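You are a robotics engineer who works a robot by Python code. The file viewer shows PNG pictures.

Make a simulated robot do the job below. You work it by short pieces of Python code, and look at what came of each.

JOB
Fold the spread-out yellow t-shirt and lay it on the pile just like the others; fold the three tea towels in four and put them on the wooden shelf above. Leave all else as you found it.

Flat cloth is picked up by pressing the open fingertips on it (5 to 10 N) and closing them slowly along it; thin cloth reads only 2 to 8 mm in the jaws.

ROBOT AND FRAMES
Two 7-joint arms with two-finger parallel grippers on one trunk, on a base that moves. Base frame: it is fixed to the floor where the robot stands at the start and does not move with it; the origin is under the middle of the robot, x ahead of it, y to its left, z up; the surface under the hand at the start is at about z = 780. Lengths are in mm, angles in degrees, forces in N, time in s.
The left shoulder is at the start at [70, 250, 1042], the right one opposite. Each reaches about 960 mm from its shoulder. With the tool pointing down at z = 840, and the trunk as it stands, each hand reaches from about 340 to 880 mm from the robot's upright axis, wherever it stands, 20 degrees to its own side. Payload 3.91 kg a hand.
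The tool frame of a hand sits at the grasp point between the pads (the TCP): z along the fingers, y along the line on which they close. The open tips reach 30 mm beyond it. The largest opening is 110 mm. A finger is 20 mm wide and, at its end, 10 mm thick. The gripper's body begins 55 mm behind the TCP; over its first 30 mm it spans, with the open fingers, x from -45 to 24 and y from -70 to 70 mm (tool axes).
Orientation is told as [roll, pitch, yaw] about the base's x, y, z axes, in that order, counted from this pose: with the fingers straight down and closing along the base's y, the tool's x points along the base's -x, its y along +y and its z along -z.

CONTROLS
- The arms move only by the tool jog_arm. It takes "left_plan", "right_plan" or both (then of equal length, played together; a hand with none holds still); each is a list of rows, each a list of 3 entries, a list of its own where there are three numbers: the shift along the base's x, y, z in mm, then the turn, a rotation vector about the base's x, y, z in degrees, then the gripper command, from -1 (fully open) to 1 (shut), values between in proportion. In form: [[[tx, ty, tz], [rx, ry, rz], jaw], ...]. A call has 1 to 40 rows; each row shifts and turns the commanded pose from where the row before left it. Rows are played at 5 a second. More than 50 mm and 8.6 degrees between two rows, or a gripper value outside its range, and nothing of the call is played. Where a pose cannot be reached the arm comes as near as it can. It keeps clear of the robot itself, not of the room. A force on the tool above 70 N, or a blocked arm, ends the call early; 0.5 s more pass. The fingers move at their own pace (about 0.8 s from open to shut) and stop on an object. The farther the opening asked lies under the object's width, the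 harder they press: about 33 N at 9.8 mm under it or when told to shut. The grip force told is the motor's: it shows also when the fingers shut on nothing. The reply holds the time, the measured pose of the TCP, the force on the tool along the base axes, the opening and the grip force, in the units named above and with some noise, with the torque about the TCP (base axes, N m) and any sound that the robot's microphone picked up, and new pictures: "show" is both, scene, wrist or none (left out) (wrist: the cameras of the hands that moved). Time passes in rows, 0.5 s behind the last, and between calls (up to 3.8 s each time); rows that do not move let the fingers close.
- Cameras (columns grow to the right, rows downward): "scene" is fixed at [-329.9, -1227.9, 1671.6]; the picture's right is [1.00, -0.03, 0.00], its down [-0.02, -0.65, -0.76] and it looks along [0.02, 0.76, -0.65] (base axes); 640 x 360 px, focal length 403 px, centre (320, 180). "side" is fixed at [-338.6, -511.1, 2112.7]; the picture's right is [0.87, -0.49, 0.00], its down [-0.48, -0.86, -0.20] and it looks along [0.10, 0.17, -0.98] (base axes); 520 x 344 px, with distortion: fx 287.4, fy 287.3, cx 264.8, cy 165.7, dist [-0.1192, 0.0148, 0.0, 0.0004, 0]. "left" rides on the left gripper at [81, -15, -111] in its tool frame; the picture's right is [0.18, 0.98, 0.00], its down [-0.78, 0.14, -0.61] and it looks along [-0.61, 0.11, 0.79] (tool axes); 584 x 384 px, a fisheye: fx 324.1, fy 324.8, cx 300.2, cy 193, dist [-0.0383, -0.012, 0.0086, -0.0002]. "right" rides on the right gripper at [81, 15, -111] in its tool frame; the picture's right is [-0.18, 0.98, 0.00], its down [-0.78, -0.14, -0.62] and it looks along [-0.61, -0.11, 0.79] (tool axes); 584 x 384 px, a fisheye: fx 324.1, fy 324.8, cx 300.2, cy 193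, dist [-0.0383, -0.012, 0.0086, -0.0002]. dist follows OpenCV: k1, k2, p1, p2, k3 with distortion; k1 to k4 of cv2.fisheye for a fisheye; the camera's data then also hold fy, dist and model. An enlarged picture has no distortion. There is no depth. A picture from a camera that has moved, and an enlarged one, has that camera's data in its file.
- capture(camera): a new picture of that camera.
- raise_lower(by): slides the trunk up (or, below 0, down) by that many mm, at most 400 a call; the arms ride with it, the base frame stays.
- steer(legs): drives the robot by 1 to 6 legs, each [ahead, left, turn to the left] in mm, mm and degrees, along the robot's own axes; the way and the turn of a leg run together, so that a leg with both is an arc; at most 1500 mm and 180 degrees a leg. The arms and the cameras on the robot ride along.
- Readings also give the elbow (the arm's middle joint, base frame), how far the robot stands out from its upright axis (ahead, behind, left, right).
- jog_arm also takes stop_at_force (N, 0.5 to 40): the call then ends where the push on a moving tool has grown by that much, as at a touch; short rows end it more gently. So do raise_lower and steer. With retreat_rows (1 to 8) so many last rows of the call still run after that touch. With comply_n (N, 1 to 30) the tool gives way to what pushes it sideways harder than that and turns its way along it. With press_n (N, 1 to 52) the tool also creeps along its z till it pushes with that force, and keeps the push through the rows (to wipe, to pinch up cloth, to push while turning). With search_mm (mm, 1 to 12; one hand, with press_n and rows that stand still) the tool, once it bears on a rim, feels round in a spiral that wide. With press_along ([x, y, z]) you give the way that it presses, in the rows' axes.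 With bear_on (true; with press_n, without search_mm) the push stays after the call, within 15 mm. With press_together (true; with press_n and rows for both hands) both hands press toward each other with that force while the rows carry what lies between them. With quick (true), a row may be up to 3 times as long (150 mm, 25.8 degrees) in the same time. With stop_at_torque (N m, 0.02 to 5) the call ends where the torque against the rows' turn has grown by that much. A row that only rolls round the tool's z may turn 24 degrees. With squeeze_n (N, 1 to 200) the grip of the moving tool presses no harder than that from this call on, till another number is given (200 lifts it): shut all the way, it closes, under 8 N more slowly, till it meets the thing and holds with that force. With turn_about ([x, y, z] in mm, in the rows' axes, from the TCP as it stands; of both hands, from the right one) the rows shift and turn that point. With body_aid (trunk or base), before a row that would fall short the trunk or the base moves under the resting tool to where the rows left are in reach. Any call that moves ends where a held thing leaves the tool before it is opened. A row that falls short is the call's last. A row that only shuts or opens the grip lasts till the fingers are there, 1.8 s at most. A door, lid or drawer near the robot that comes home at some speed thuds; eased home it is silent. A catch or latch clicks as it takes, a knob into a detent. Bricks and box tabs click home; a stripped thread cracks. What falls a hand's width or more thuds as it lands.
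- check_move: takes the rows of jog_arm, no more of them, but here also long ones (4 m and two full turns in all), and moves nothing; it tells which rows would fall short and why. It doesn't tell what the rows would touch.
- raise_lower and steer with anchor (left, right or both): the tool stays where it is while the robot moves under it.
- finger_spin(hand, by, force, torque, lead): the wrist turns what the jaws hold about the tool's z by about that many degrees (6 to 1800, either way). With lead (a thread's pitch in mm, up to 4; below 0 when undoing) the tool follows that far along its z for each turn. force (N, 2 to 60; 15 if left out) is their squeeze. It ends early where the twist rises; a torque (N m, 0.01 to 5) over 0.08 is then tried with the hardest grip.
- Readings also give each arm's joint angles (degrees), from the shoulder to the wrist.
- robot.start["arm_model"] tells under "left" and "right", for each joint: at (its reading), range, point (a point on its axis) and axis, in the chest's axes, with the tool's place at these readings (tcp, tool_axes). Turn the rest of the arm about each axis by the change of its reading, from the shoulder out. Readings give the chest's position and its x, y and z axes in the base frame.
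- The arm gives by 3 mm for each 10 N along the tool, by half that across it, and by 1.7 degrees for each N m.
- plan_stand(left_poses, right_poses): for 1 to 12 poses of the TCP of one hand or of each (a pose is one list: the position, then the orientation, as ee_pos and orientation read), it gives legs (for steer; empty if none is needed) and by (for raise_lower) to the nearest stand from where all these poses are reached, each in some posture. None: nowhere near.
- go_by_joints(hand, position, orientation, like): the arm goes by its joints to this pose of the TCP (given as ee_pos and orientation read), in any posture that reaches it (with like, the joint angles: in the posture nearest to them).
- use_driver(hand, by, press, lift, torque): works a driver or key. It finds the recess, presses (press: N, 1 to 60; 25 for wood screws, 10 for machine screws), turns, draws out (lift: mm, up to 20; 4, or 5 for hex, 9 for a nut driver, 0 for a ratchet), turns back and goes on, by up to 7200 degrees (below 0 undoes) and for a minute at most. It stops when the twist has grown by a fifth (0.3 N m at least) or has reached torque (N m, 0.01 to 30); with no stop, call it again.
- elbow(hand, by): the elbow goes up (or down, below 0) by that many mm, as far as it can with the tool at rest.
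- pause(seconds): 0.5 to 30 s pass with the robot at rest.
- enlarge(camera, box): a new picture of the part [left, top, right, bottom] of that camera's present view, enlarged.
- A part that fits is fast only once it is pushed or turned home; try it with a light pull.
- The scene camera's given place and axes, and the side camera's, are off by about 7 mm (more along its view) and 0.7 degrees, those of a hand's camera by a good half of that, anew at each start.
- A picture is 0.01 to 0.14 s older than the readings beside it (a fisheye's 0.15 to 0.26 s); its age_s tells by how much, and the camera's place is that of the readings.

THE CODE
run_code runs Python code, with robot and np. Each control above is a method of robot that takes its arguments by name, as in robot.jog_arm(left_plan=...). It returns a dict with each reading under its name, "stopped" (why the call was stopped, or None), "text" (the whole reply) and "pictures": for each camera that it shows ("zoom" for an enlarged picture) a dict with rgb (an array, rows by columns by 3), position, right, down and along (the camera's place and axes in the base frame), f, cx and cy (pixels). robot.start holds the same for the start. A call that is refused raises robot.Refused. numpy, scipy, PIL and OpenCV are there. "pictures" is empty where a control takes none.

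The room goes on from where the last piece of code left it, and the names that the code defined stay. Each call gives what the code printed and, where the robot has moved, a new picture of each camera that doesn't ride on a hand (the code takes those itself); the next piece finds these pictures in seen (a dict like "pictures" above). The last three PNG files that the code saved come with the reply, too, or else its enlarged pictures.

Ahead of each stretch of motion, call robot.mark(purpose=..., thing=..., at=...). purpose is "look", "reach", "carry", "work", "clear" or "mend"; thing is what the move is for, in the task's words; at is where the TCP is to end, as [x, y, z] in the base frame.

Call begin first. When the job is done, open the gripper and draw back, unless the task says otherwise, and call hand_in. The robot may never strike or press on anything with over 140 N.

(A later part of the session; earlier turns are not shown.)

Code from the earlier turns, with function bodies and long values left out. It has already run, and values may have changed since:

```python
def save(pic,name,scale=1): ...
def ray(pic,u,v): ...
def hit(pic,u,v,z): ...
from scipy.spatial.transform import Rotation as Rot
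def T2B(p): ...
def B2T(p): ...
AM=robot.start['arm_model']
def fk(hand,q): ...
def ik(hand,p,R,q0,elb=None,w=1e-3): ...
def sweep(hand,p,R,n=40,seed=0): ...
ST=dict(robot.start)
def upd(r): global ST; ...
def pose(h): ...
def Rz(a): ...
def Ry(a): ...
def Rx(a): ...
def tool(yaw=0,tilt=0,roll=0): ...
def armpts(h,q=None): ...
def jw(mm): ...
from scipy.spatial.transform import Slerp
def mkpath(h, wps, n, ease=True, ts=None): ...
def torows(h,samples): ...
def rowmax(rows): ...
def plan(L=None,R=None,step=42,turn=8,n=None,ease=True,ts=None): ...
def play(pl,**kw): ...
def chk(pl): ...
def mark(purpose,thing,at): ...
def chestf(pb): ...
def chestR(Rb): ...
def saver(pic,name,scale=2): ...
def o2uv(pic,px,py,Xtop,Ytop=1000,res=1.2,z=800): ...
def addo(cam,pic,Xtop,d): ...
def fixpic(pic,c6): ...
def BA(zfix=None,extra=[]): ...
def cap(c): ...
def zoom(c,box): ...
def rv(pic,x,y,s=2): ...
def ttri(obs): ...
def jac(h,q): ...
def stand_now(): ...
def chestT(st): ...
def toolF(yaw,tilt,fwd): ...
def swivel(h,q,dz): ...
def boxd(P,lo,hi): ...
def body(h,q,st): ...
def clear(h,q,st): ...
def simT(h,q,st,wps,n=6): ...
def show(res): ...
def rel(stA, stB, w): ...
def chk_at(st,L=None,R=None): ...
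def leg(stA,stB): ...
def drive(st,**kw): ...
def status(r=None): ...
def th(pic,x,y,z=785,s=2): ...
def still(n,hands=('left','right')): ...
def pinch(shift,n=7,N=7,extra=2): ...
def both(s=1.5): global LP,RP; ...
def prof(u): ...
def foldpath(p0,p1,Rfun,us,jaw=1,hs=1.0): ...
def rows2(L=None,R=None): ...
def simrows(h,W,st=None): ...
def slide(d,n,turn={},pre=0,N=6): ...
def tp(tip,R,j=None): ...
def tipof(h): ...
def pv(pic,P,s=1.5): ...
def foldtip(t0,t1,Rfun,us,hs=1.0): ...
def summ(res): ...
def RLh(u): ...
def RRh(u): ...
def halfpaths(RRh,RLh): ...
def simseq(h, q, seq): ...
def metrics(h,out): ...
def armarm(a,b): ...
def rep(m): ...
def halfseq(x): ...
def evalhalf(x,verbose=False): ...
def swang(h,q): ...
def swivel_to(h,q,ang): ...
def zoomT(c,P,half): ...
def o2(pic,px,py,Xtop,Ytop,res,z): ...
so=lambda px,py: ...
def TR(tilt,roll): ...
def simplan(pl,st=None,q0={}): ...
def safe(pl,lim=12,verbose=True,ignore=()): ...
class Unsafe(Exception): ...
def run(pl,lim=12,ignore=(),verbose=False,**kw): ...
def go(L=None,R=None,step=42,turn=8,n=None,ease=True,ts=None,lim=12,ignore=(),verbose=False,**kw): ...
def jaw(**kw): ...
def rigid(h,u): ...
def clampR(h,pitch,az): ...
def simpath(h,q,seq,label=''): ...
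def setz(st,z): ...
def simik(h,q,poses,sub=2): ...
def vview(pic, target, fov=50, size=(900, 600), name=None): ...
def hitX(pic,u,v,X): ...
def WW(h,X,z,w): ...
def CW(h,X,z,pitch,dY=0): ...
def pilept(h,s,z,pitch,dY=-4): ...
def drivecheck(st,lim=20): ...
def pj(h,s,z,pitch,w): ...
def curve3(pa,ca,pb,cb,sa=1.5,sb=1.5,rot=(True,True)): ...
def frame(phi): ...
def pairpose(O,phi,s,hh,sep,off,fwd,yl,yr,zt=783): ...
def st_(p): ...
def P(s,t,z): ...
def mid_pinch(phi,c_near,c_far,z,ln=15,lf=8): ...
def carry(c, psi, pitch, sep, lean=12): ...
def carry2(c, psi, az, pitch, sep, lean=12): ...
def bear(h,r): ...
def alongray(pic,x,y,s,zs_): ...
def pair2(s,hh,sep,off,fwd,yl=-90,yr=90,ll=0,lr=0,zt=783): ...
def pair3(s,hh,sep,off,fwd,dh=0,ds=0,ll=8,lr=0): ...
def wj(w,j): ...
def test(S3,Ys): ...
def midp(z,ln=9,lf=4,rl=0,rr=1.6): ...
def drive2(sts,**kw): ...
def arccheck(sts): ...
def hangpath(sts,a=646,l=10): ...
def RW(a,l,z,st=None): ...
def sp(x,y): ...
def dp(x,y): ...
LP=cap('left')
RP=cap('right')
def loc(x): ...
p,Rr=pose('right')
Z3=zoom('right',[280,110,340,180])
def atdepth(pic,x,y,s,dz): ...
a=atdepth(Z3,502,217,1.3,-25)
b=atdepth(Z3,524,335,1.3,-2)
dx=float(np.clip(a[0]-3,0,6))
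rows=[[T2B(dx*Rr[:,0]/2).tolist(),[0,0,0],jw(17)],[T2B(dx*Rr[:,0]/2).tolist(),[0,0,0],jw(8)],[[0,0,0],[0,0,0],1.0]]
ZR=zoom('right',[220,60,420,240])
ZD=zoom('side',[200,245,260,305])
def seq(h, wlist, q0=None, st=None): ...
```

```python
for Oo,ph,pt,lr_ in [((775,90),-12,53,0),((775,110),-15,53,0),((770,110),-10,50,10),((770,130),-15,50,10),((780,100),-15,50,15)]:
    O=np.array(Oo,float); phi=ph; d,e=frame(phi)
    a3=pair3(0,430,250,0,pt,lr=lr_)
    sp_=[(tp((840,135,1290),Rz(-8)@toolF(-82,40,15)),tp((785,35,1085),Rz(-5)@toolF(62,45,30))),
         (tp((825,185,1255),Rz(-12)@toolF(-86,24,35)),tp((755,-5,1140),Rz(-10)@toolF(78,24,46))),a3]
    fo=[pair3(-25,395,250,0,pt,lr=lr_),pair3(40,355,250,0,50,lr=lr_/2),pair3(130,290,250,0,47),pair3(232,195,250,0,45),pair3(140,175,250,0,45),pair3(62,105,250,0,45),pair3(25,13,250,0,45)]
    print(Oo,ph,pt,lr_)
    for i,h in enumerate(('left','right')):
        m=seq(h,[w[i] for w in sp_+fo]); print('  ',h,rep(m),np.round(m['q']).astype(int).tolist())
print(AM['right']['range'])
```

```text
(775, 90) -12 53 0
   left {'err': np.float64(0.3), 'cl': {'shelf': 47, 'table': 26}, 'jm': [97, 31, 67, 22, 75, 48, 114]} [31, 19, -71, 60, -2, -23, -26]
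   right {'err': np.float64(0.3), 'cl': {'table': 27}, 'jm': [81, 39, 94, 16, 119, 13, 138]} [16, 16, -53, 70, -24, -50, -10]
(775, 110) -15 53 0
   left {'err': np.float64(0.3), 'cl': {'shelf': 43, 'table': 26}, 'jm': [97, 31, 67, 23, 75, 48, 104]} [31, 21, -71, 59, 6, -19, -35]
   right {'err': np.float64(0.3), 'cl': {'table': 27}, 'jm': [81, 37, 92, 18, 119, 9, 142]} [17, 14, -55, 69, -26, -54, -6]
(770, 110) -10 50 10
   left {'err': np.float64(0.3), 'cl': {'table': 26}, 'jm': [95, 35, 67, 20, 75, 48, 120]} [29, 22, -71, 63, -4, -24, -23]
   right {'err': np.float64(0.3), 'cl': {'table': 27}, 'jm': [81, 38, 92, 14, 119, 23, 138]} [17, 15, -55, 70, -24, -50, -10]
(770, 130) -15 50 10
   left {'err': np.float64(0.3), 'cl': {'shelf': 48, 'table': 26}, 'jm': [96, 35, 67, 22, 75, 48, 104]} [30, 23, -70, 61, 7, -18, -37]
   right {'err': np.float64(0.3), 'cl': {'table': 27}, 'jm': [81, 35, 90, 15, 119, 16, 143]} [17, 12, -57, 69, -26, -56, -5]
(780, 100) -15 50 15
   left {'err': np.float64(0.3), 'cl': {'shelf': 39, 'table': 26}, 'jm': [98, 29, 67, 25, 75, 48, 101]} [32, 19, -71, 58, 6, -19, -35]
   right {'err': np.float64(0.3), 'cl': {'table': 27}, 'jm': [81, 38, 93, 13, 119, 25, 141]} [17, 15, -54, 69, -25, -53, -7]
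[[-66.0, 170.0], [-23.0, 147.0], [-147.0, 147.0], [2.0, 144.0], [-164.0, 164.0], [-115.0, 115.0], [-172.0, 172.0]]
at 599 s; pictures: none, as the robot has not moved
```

```python
O=np.array([778.,105.]); phi=-13; d,e=frame(phi)
a3=pair3(8,428,246,0,52,lr=6)
Lw=[tp((842,135,1290),Rz(-8)@toolF(-82,40,15)),tp((830,192,1255),Rz(-12)@toolF(-86,24,35)),a3[0]]
Rw=[tp((785,38,1085),Rz(-5)@toolF(62,45,30)),tp((760,2,1138),Rz(-10)@toolF(78,24,46)),a3[1]]
ts=[0.3,0.62,1.0]
pl=plan(L=Lw,R=Rw,ts=ts,step=24,turn=6); n=len(pl['left_plan'])
A_=mkpath('left',Lw,n,True,ts); B_=mkpath('right',Rw,n,True,ts)
print(n,[int(np.linalg.norm(a[0]+30*a[1][:,2]-b[0]-30*b[1][:,2])) for a,b in zip(A_,B_)])
if safe(pl,12,True):
    mark('work','green striped tea towel',a3[1][0])
    r=play(pl); status(r); both()
```

```text
19 [250, 248, 243, 239, 236, 234, 233, 232, 233, 233, 234, 233, 234, 235, 238, 240, 243, 245, 245]
left {'err': np.float64(0.2), 'cl': {}, 'jm': [104, 47, 78, 26, 74, 48, 128]} qend [56, 42, -69, 118, 26, -63, -31]
right {'err': np.float64(0.2), 'cl': {}, 'jm': [81, 49, 101, 17, 114, 19, 141]} qend [31, 26, -46, 127, -1, -96, -31]
arm-arm 173
stopped: None
t 603.6 stand [173.0, 121.7, -0.1, 1470.6]
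left p [ 791.6  232.5 1229.5] z [0.73, -0.31, -0.61] y [0.6, -0.14, 0.79] w 2.2 gf 32.7 F [ 0.6 -0.6 -1.3] elb [501, 628, 1302] q [56, 42, -69, 118, 26, -63, -31]
right p [ 734.2  -15.3 1230.1] z [0.79, -0.07, -0.61] y [-0.6, 0.14, -0.79] w 1.9 gf 33.5 F [ 1.3  0.9 -0.4] elb [441, -293, 1165] q [31, 26, -46, 127, -1, -97, -30]
at 605 s; pictures: scene, side, l.png, r.png
```

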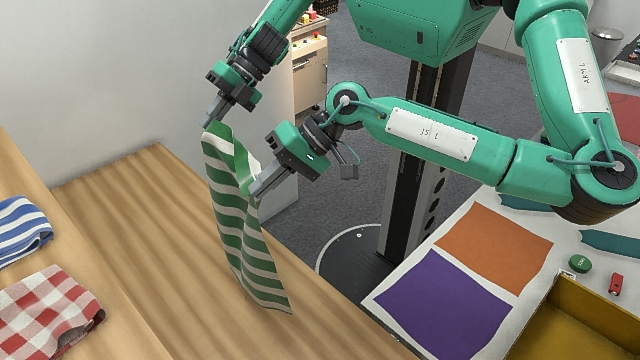

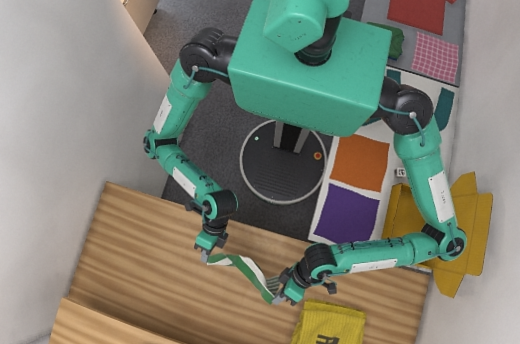

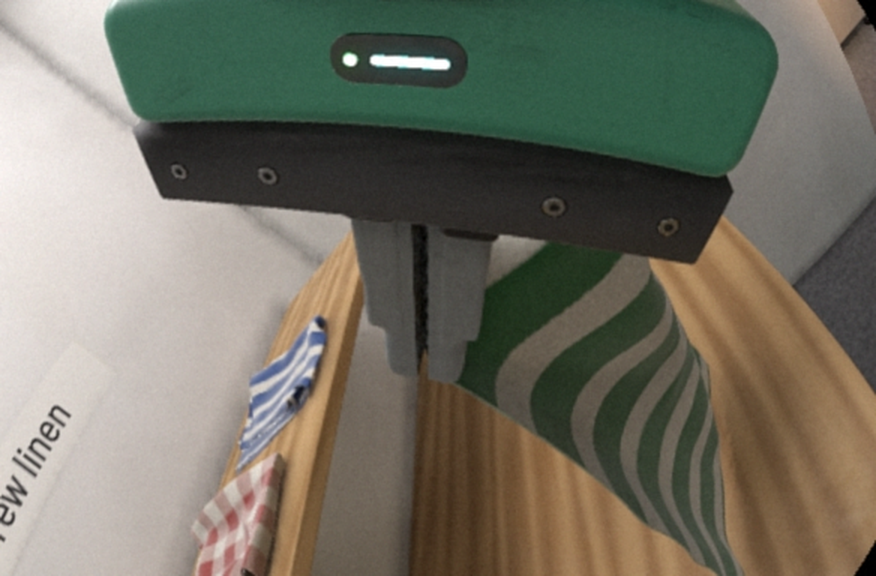

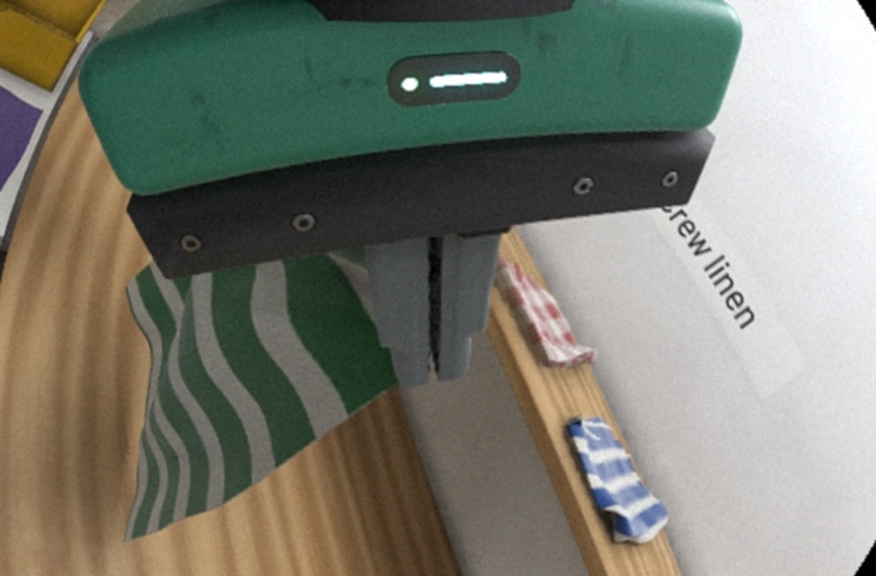

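```python
ZD=zoom('side',[195,235,305,315]); save(ZD,'d.png',2)
ZS=zoom('scene',[170,100,330,330]); save(ZS,'s.png',2)
ZL=zoom('left',[230,90,370,230]); saver(ZL,'z.png',1.2)
```

```text
at 605 s; pictures: d.png, s.png, z.png
```

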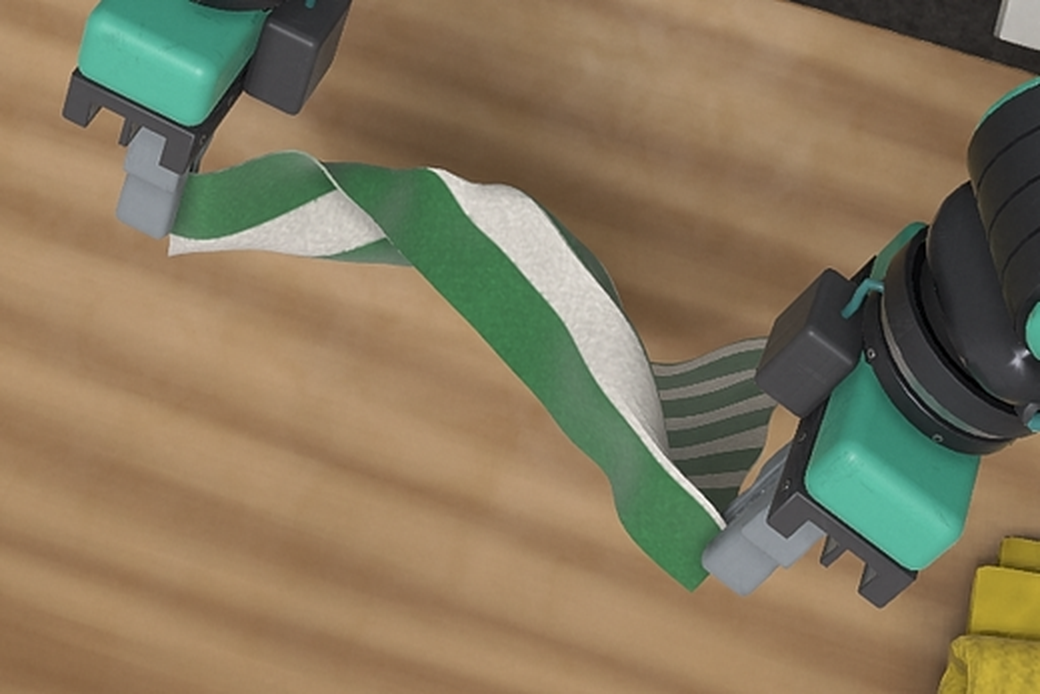

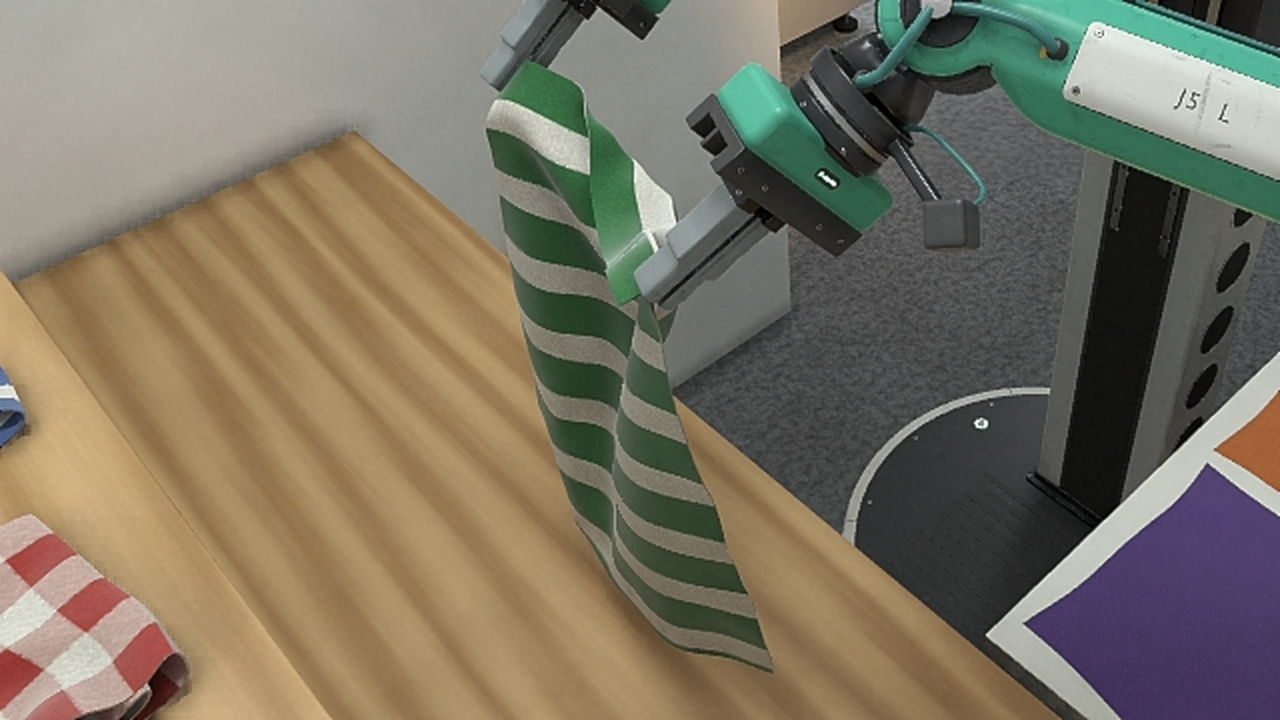

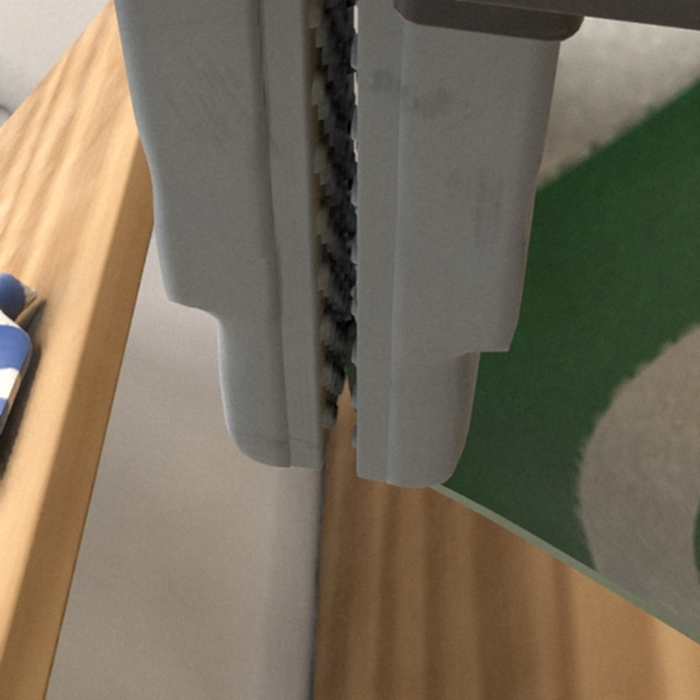

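```python
both()
ZS=zoom('scene',[170,100,330,330]); save(ZS,'s.png',2)
for nm,obs in [('A',[rv(RP,126,291,1.5),(ZS,772/2,672/2)]),('D',[rv(RP,126,540,1.5),(ZS,577/2,520/2)]),('D2',[rv(RP,126,540,1.5),rv(LP,710,378,1.5)])]:
    q,er=ttri(obs); print(nm,q,er,np.round(st_(q)))
print(st_(tipof('left')),st_(tipof('right')))
```

```text
A [794.3 265.9 849.3] [0.4 0.4] [-20. 160.]
D [797.2   1.8 784. ] [7.7 7.7] [ 42. -96.]
D2 [795.4  -5.1 801.3] [2. 2.] [  42. -103.]
[  7.9 123.1] [   7.9 -124. ]
at 605 s; pictures: l.png, r.png, s.png
```

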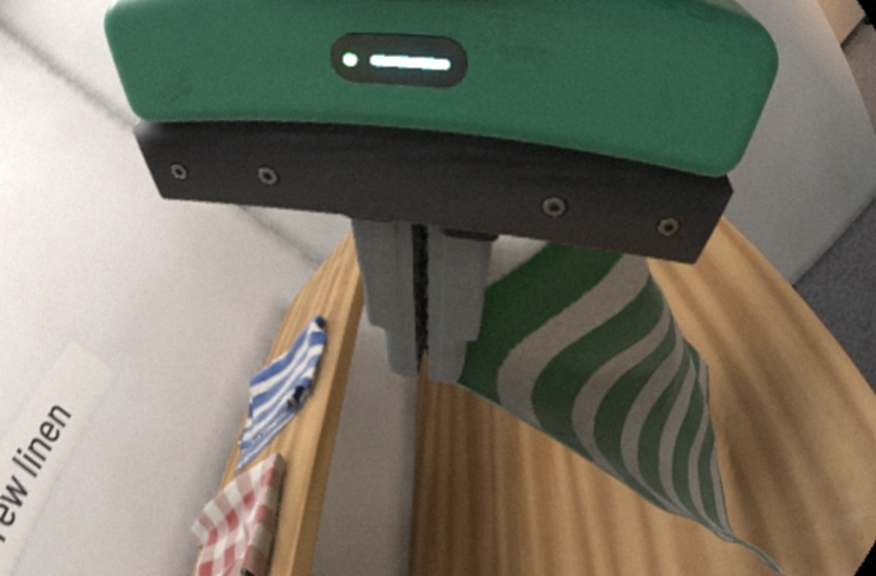

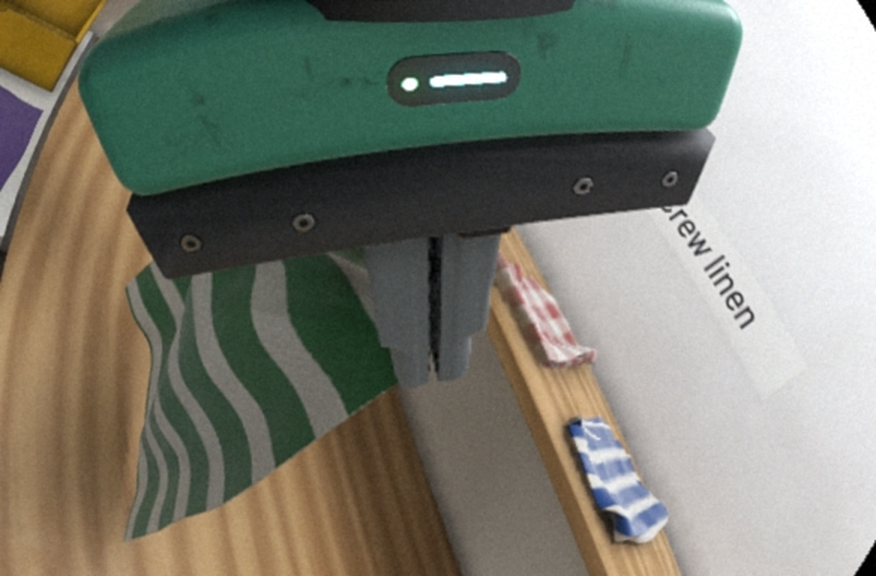

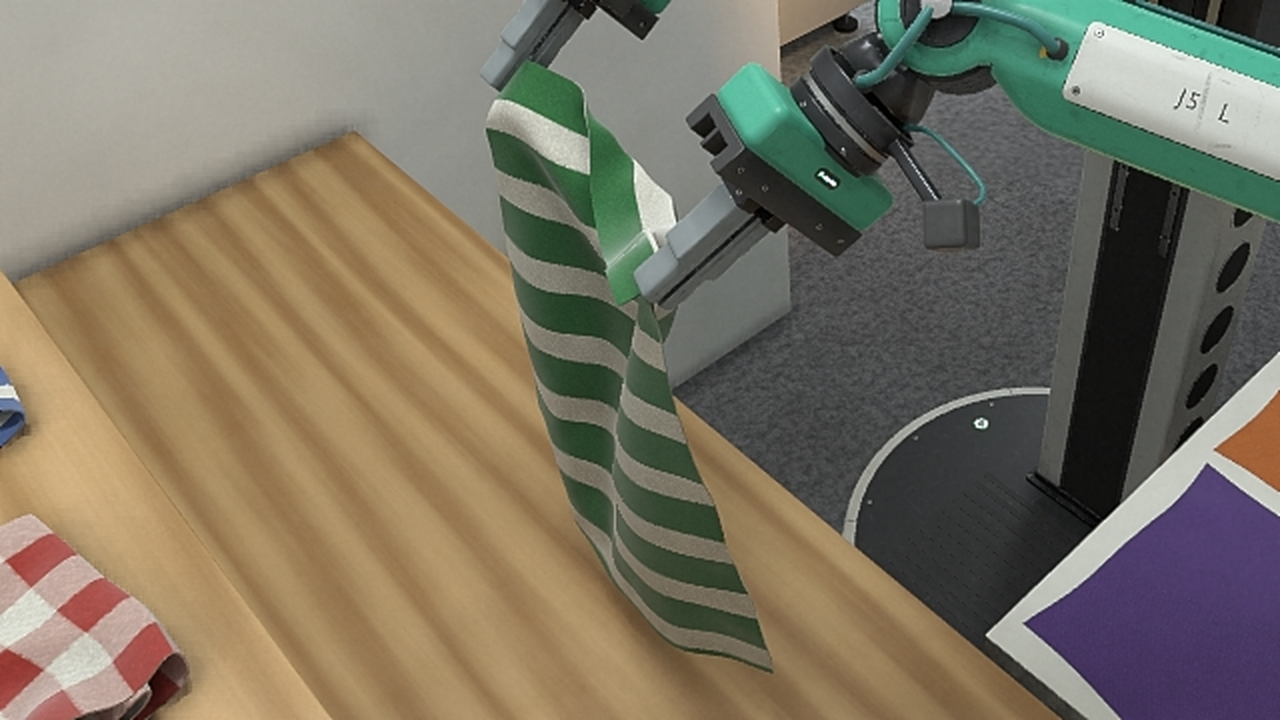

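```python
W=[pair3(-24,385,264,0,52,dh=28,lr=6),pair3(-6,352,266,0,52,dh=28,lr=6),pair3(52,316,266,0,50,dh=28,lr=3),pair3(135,248,266,0,47,dh=28),pair3(226,152,266,0,45,dh=27,ds=4)]
pl=plan(L=[w[0] for w in W],R=[w[1] for w in W],ts=[0.24,0.38,0.54,0.75,1.0],step=27,turn=6); print(len(pl['left_plan']))
if safe(pl,12,True):
    mark('work','green striped tea towel',W[-1][1][0])
    r=play(pl); status(r)
    SP=zoom('side',[180,215,320,335]); save(SP,'d.png',2); both()
```

```text
23
left {'err': np.float64(0.3), 'cl': {}, 'jm': [113, 28, 64, 23, 105, 52, 102]} qend [57, 5, -83, 31, 59, -19, -70]
right {'err': np.float64(0.1), 'cl': {}, 'jm': [91, 39, 98, 13, 158, 17, 141]} qend [39, 16, -49, 63, 0, -54, -31]
arm-arm 174
stopped: None
t 610.5 stand [173.0, 121.7, -0.1, 1471.2]
left p [1008.9  192.6  955.8] z [0.65, -0.29, -0.7] y [0.69, -0.16, 0.71] w 2.2 gf 33.2 F [ 0.3 -0.7 -1.1] elb [580, 392, 1257] q [57, 6, -82, 32, 58, -19, -69]
right p [951.8 -71.7 983.3] z [0.69, -0.16, -0.71] y [-0.69, 0.16, -0.71] w 1.9 gf 32.9 F [ 1.   0.6 -0.4] elb [496, -221, 1176] q [39, 16, -48, 63, 0, -54, -32]
at 611 s; pictures: scene, side, d.png, l.png, r.png
```

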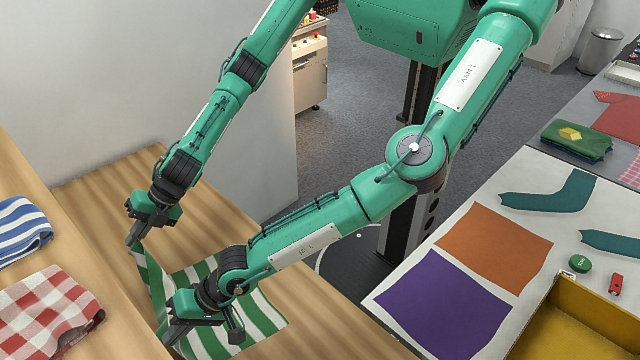

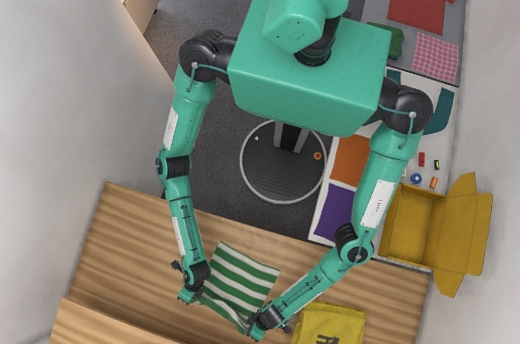

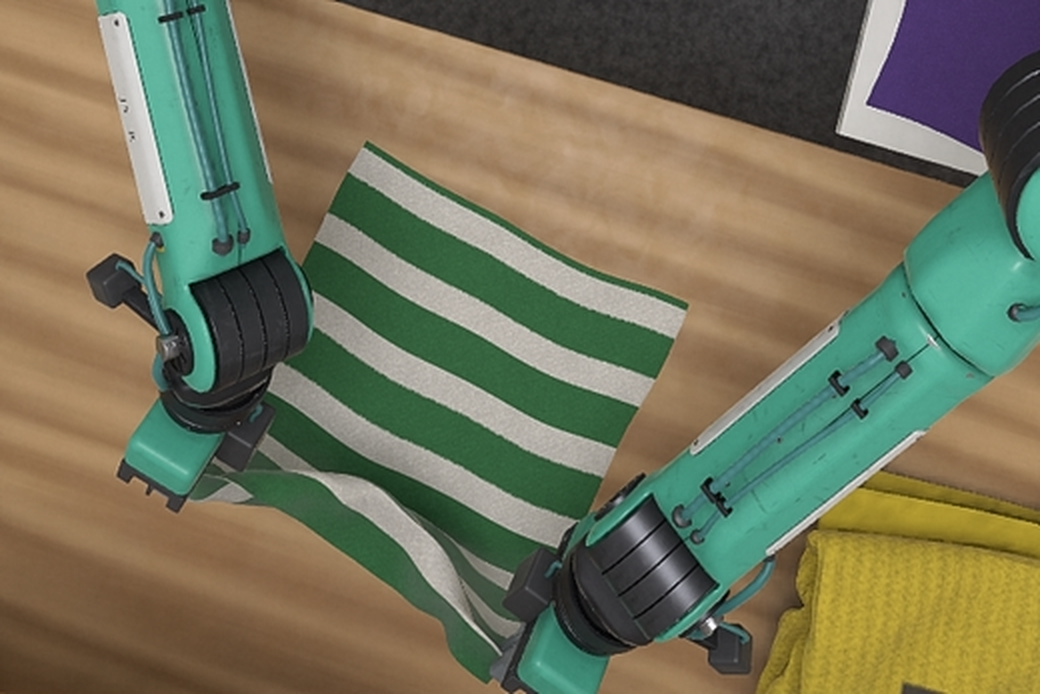

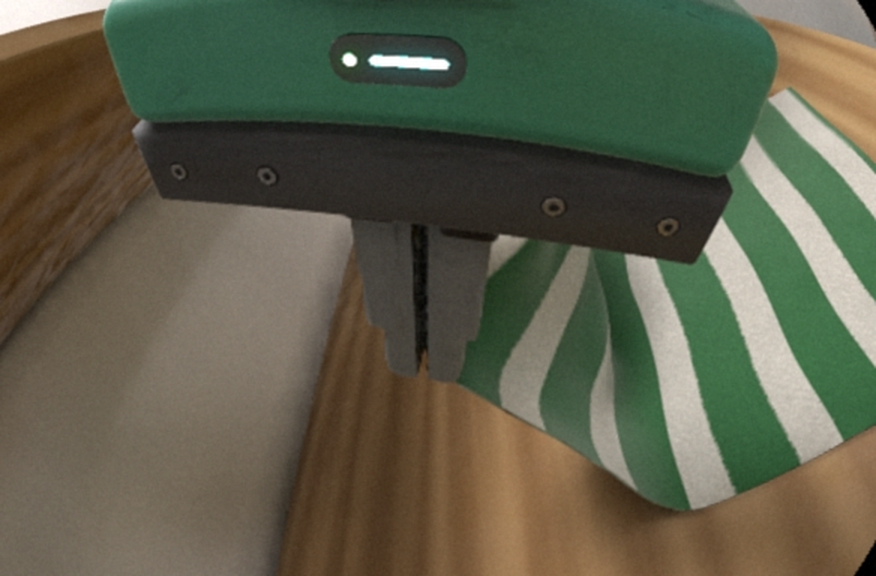

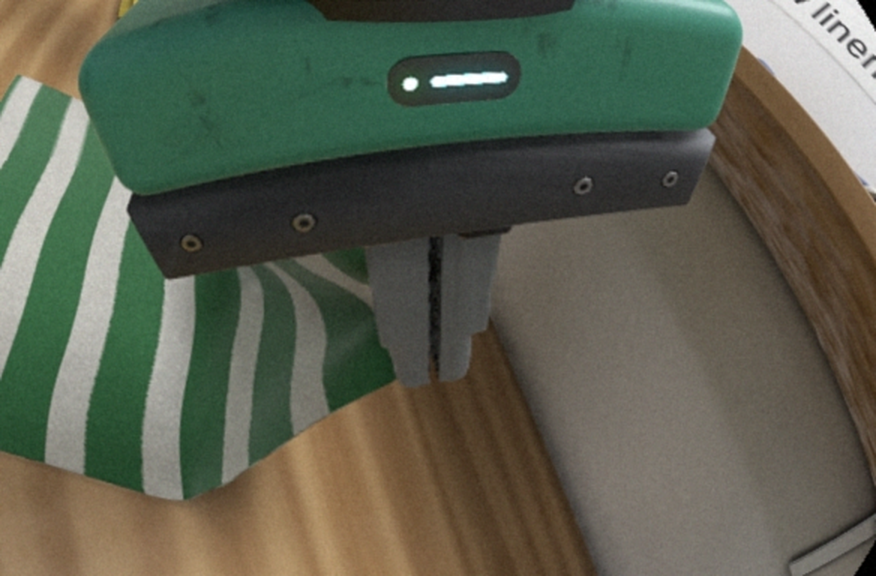

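```python
def sh(x,y,z=785): return B2T(hit(SP,x/2,y/2,z))
for nm,q in [('D',(366,141)),('A',(688,304)),('w8a',(686,310)),('w8b',(672,338)),('w7a',(655,380)),('w7b',(638,408)),('w6a',(616,448)),('w6b',(601,478)),('r w7a',(328,212)),('r w7b',(314,240))]:
    p=sh(*q); print(nm,np.round(p),np.round(st_(p),1))
print('L cam D',np.round(st_(th(LP,790,89,785,1.5)),1),'R cam A',np.round(st_(th(RP,20,76,785,1.5)),1))
for nm,q in [('w6a',(843,441)),('w6b',(801,462)),('w5a',(736,494)),('w5b',(691,509))]: print('L',nm,np.round(st_(th(LP,*q,785,1.5)),1))
for nm,q in [('w6a',(46,464)),('w6b',(84,474)),('w5a',(146,493)),('w5b',(183,499))]: print('R',nm,np.round(st_(th(RP,*q,785,1.5)),1))
print(st_(tipof('left')),st_(tipof('right')))
```

```text
D [740. -45. 785.] [  -3.8 -154.9]
A [789. 248. 785.] [-21.2 142. ]
w8a [794. 248. 785.] [-16.3 142.8]
w8b [818. 243. 785.] [  8.3 143.2]
w7a [853. 238. 785.] [ 43.3 146.6]
w7b [878. 231. 785.] [ 68.7 144.8]
w6a [912. 222. 785.] [103.9 144. ]
w6b [937. 217. 785.] [129.4 144.4]
r w7a [803. -58. 785.] [  60.6 -153.2]
r w7b [827. -62. 785.] [  85.3 -151.8]
L cam D [   4.8 -141.1] R cam A [-18.8 142.8]
L w6a [103.5 146.4]
L w6b [127.2 147.4]
L w5a [162.9 151. ]
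L w5b [187.2 151.4]
R w6a [ 122.6 -144.8]
R w6b [ 145.7 -144. ]
R w5a [ 183.5 -146. ]
R w5b [ 206.5 -145. ]
[226.4 133.2] [ 230.4 -133.1]
at 611 s; pictures: none, as the robot has not moved
```

```python
def two(sl,hl,tl,sr,hr,tr,fwd=45,ll=8,lr=0,fl=None):
    return tp(P(sl,tl,783+hl),Rz(phi)@toolF(-90,ll,fl or fwd)),tp(P(sr,tr,783+hr),Rz(phi)@toolF(90,lr,fwd))
W=[two(182,152,143,192,180,-137),two(115,131,146,122,157,-141),two(64,85,146,64,104,-142),two(38,40,146,36,50,-142),two(29,15,146,25,14,-142)]
pl=plan(L=[w[0] for w in W],R=[w[1] for w in W],step=24,turn=6,ts=[0.16,0.42,0.68,0.89,1.0]); print(len(pl['left_plan']))
if safe(pl,12,True):
    mark('work','green striped tea towel',W[-1][1][0])
    r=play(pl); status(r)
    SP=zoom('side',[180,215,320,335]); save(SP,'d.png',2); both()
```

```text
16
left {'err': np.float64(0.3), 'cl': {'table': 32}, 'jm': [97, 30, 64, 32, 109, 86, 106]} qend [31, 22, -70, 60, 5, -20, -33]
right {'err': np.float64(0.1), 'cl': {'table': 32}, 'jm': [81, 39, 94, 60, 140, 53, 140]} qend [15, 17, -53, 72, -24, -52, -9]
arm-arm 184
stopped: None
t 615.0 stand [173.0, 121.7, -0.1, 1471.2]
left p [819.1 249.  818.6] z [0.65, -0.29, -0.7] y [0.69, -0.16, 0.7] w 2.2 gf 33.1 F [ 0.5 -0.6 -0.5] elb [449, 499, 1152] q [32, 21, -70, 59, 5, -20, -33]
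right p [749.  -33.5 818.8] z [0.69, -0.16, -0.71] y [-0.69, 0.16, -0.7] w 1.9 gf 33.4 F [1.1 0.7 0. ] elb [358, -226, 1101] q [16, 17, -53, 72, -24, -51, -10]
at 615 s; pictures: scene, side, d.png, l.png, r.png
```

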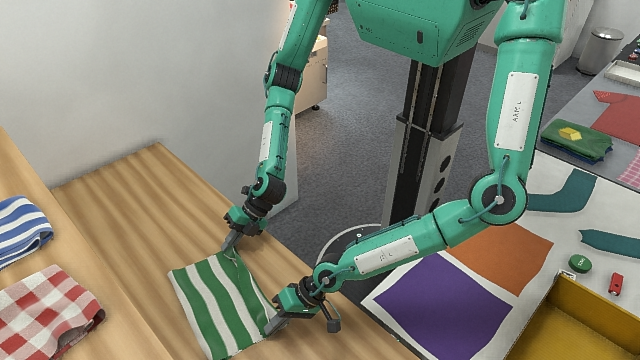

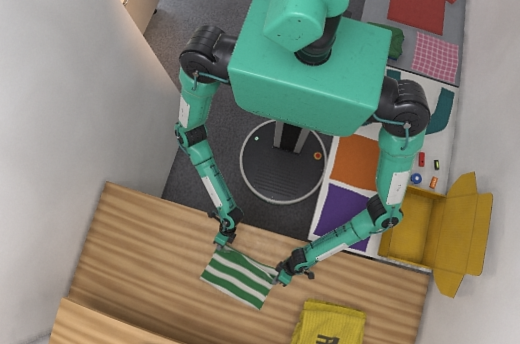

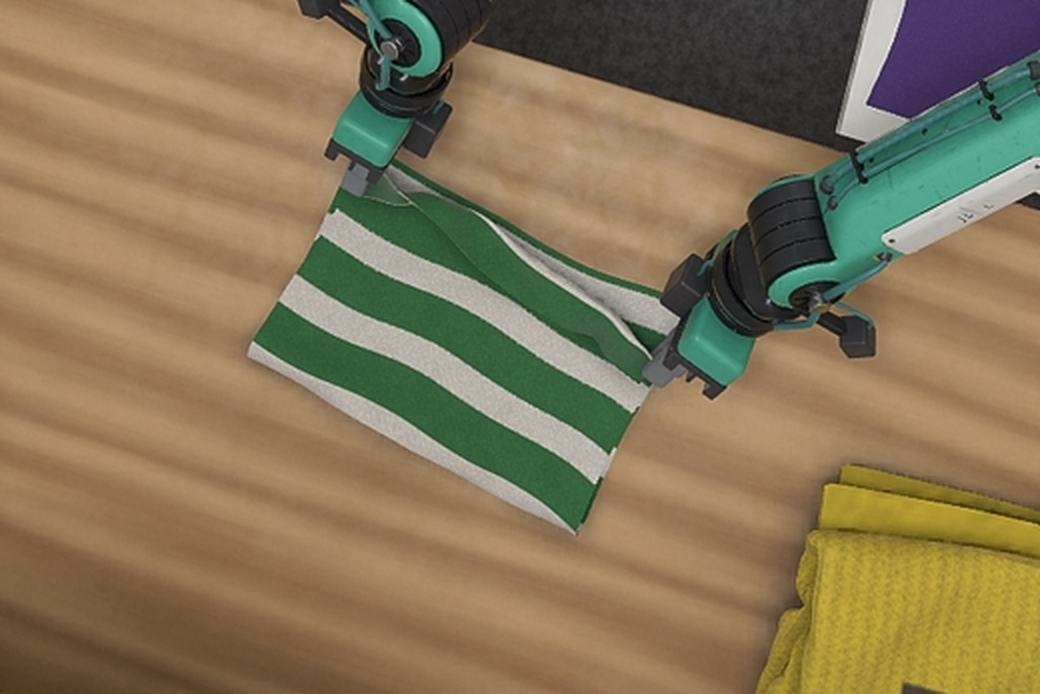

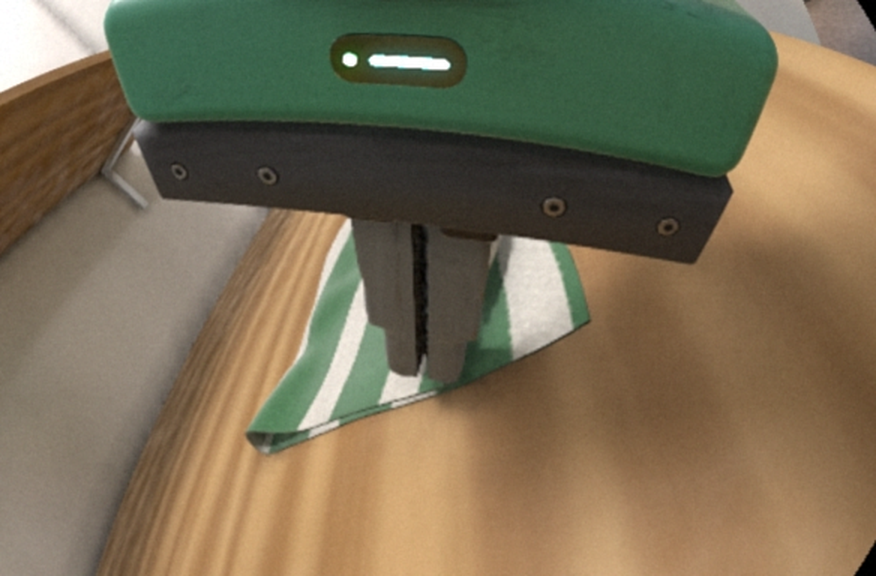

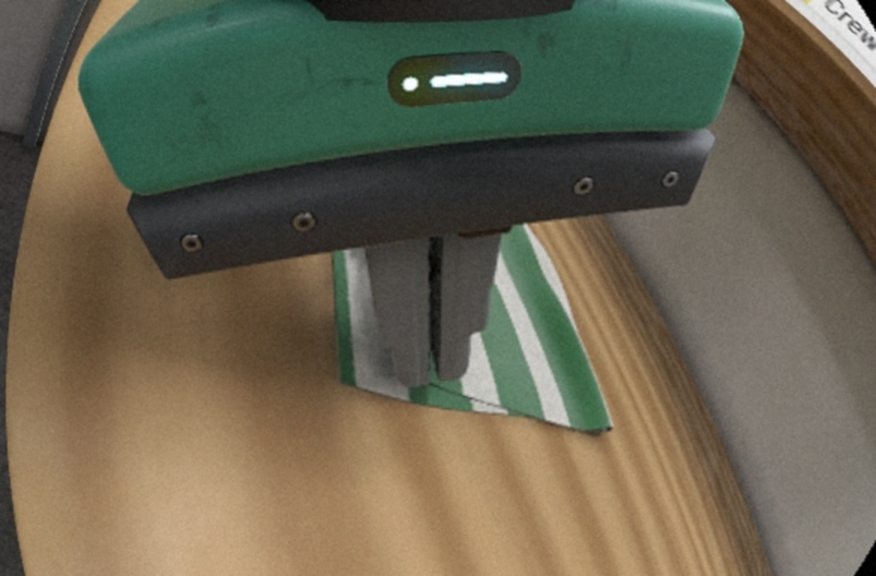

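```python
Z1=zoom('side',[205,235,290,295]); save(Z1,'d.png',2.2)
Z2=zoom('scene',[200,225,300,350]); save(Z2,'s.png',2.2)
Z3=zoom('right',[210,80,390,230]); saver(Z3,'z.png',1.4)
```

```text
at 615 s; pictures: d.png, s.png, z.png
```

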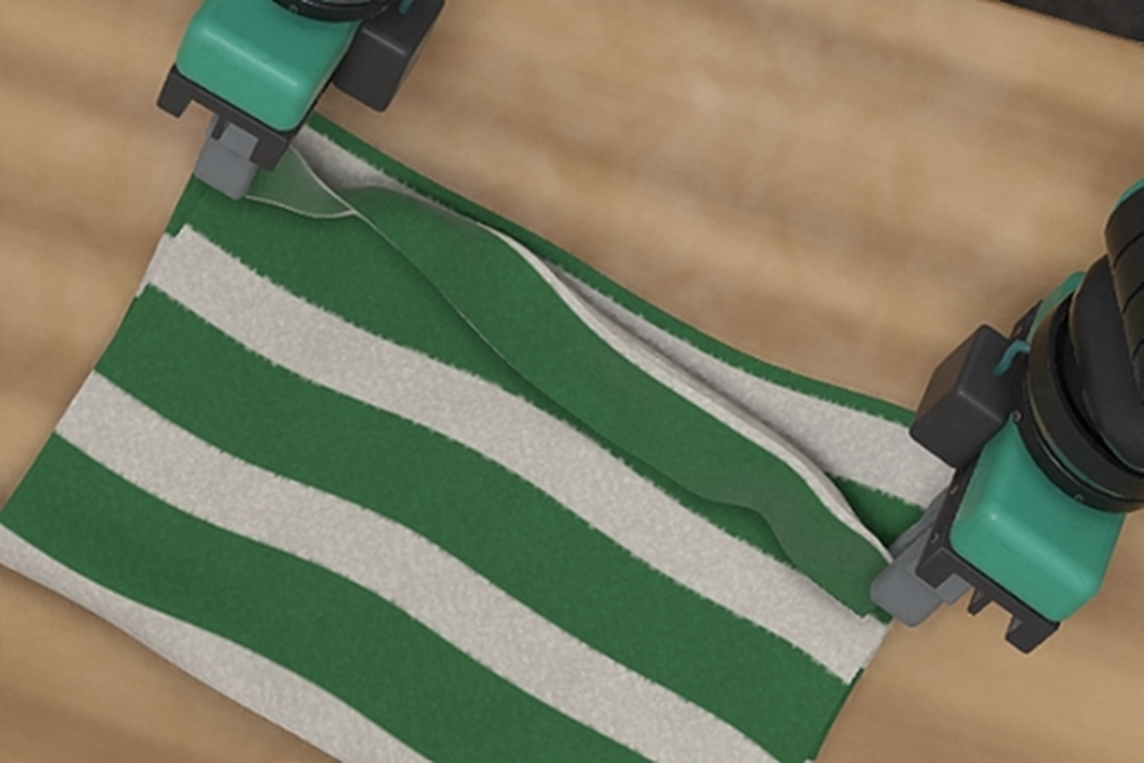

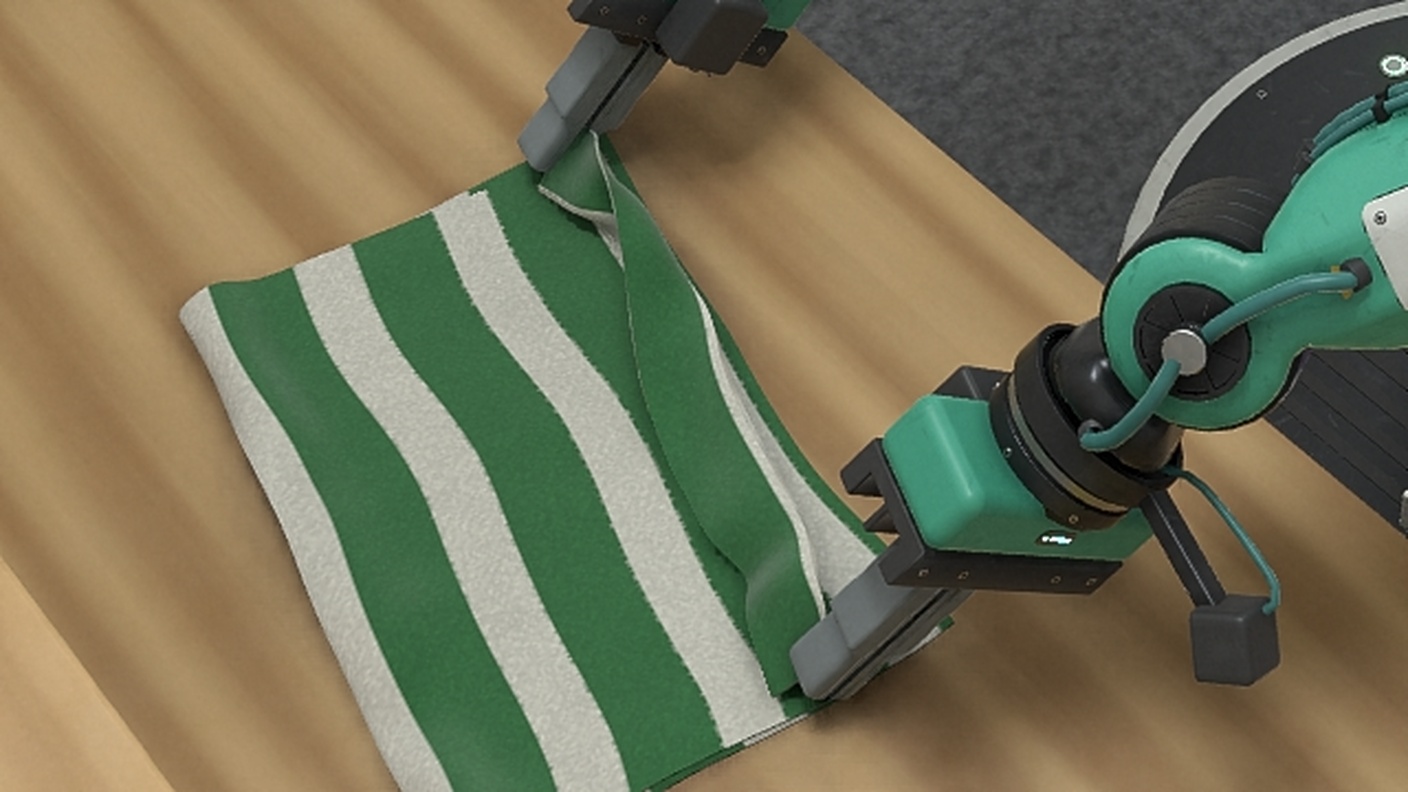

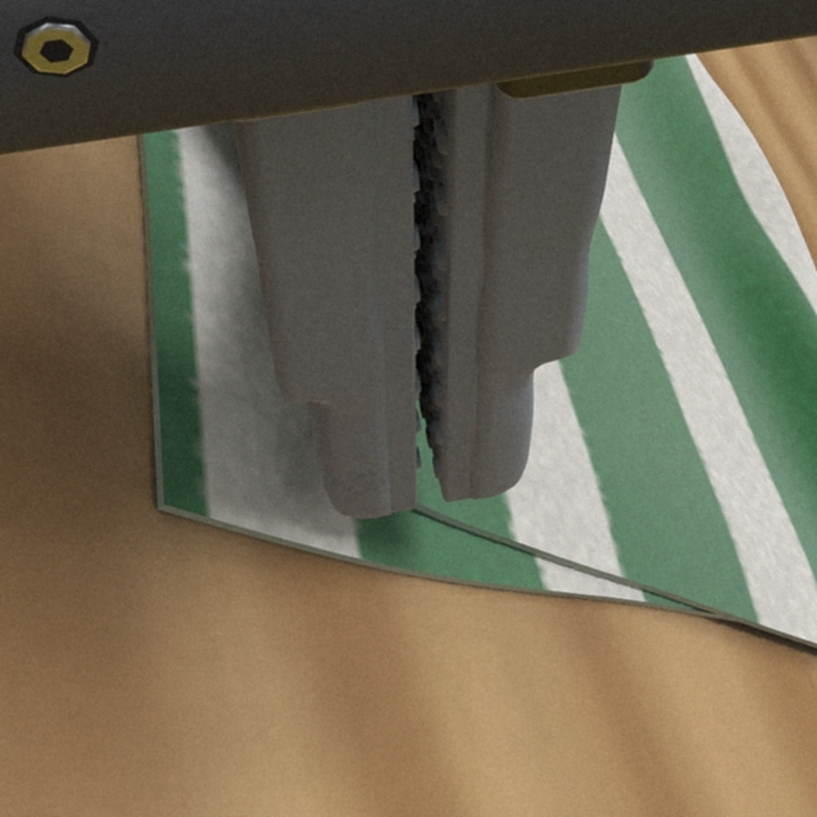

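```python
W1=[two(58,75,146,55,88,-142),two(128,128,146,128,152,-141),two(214,134,146,226,168,-141)]
W2=[two(180,141,146,195,176,-141),two(124,122,146,124,154,-142),two(82,78,146,65,100,-143),two(59,38,146,37,48,-143),two(52,15,146,28,14,-143)]
pl=plan(L=[w[0] for w in W1],R=[w[1] for w in W1],step=34,turn=6); print(len(pl['left_plan']))
mark('mend','green striped tea towel',W2[-1][1][0])
if safe(pl,12,True):
    r=play(pl)
    print(ST['left_grip_width'],ST['right_grip_width'])
    both()
    for nm,q in []: pass
```

```text
12
left {'err': np.float64(0.2), 'cl': {'table': 34}, 'jm': [98, 29, 58, 28, 99, 88, 101]} qend [57, 6, -89, 30, 65, -16, -71]
right {'err': np.float64(0.1), 'cl': {'table': 36}, 'jm': [82, 39, 94, 60, 141, 54, 141]} qend [38, 16, -48, 62, -1, -53, -31]
arm-arm 201
2.2 1.9
at 619 s; pictures: scene, side, l.png, r.png
```

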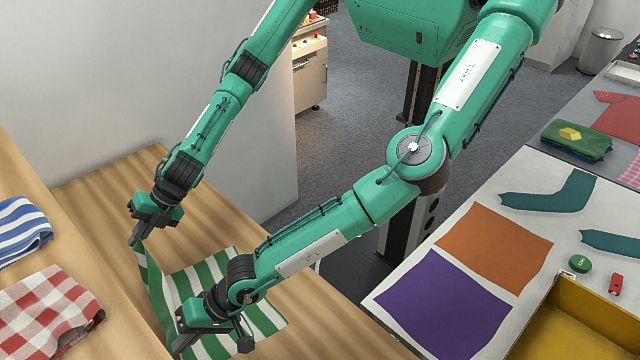

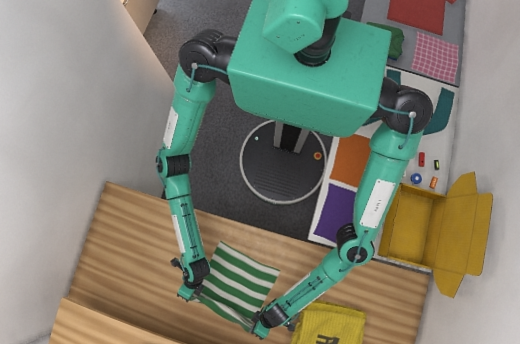

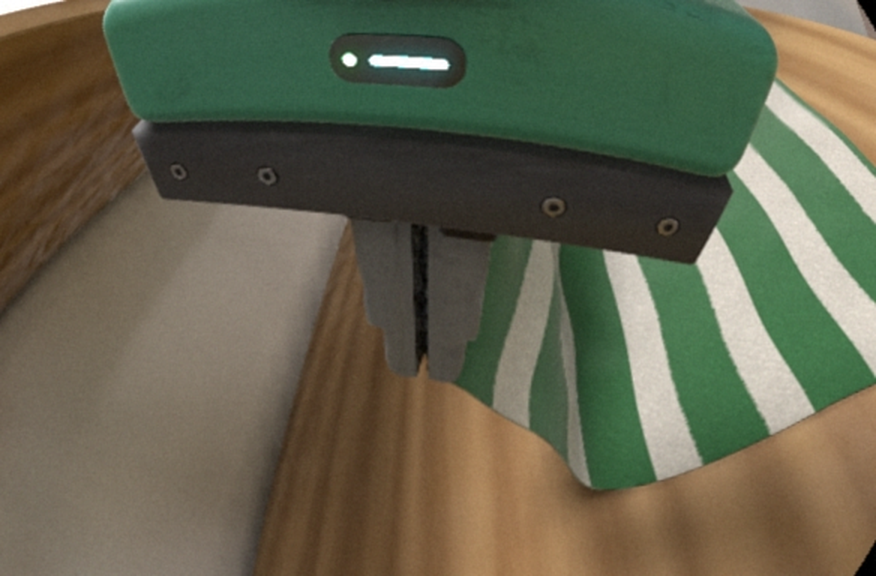

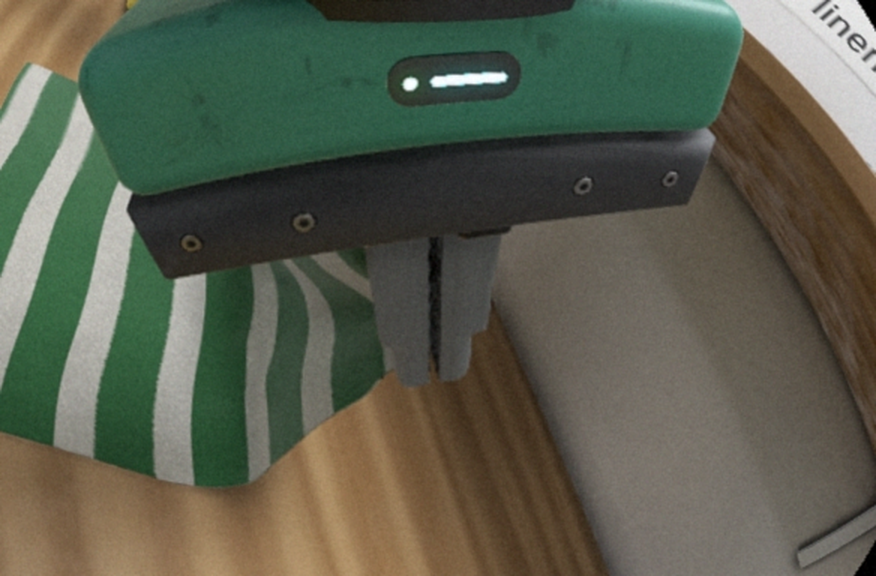

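```python
pl=plan(L=[w[0] for w in W2],R=[w[1] for w in W2],step=24,turn=6,ts=[0.15,0.42,0.68,0.89,1.0]); print(len(pl['left_plan']))
if safe(pl,12,False):
    r=play(pl); print(ST['left_grip_width'],ST['right_grip_width'],st_(tipof('left')),st_(tipof('right')))
    Z1=zoom('side',[195,235,295,315]); save(Z1,'d.png',2.2)
    Z2=zoom('scene',[160,225,300,360]); save(Z2,'s.png',2.0)
    Z3=zoom('right',[160,70,400,230]); saver(Z3,'z.png',1.4)
```

```text
17
2.2 1.9 [ 49.4 145.8] [  28.1 -142.5]
at 623 s; pictures: scene, side, d.png, s.png, z.png
```

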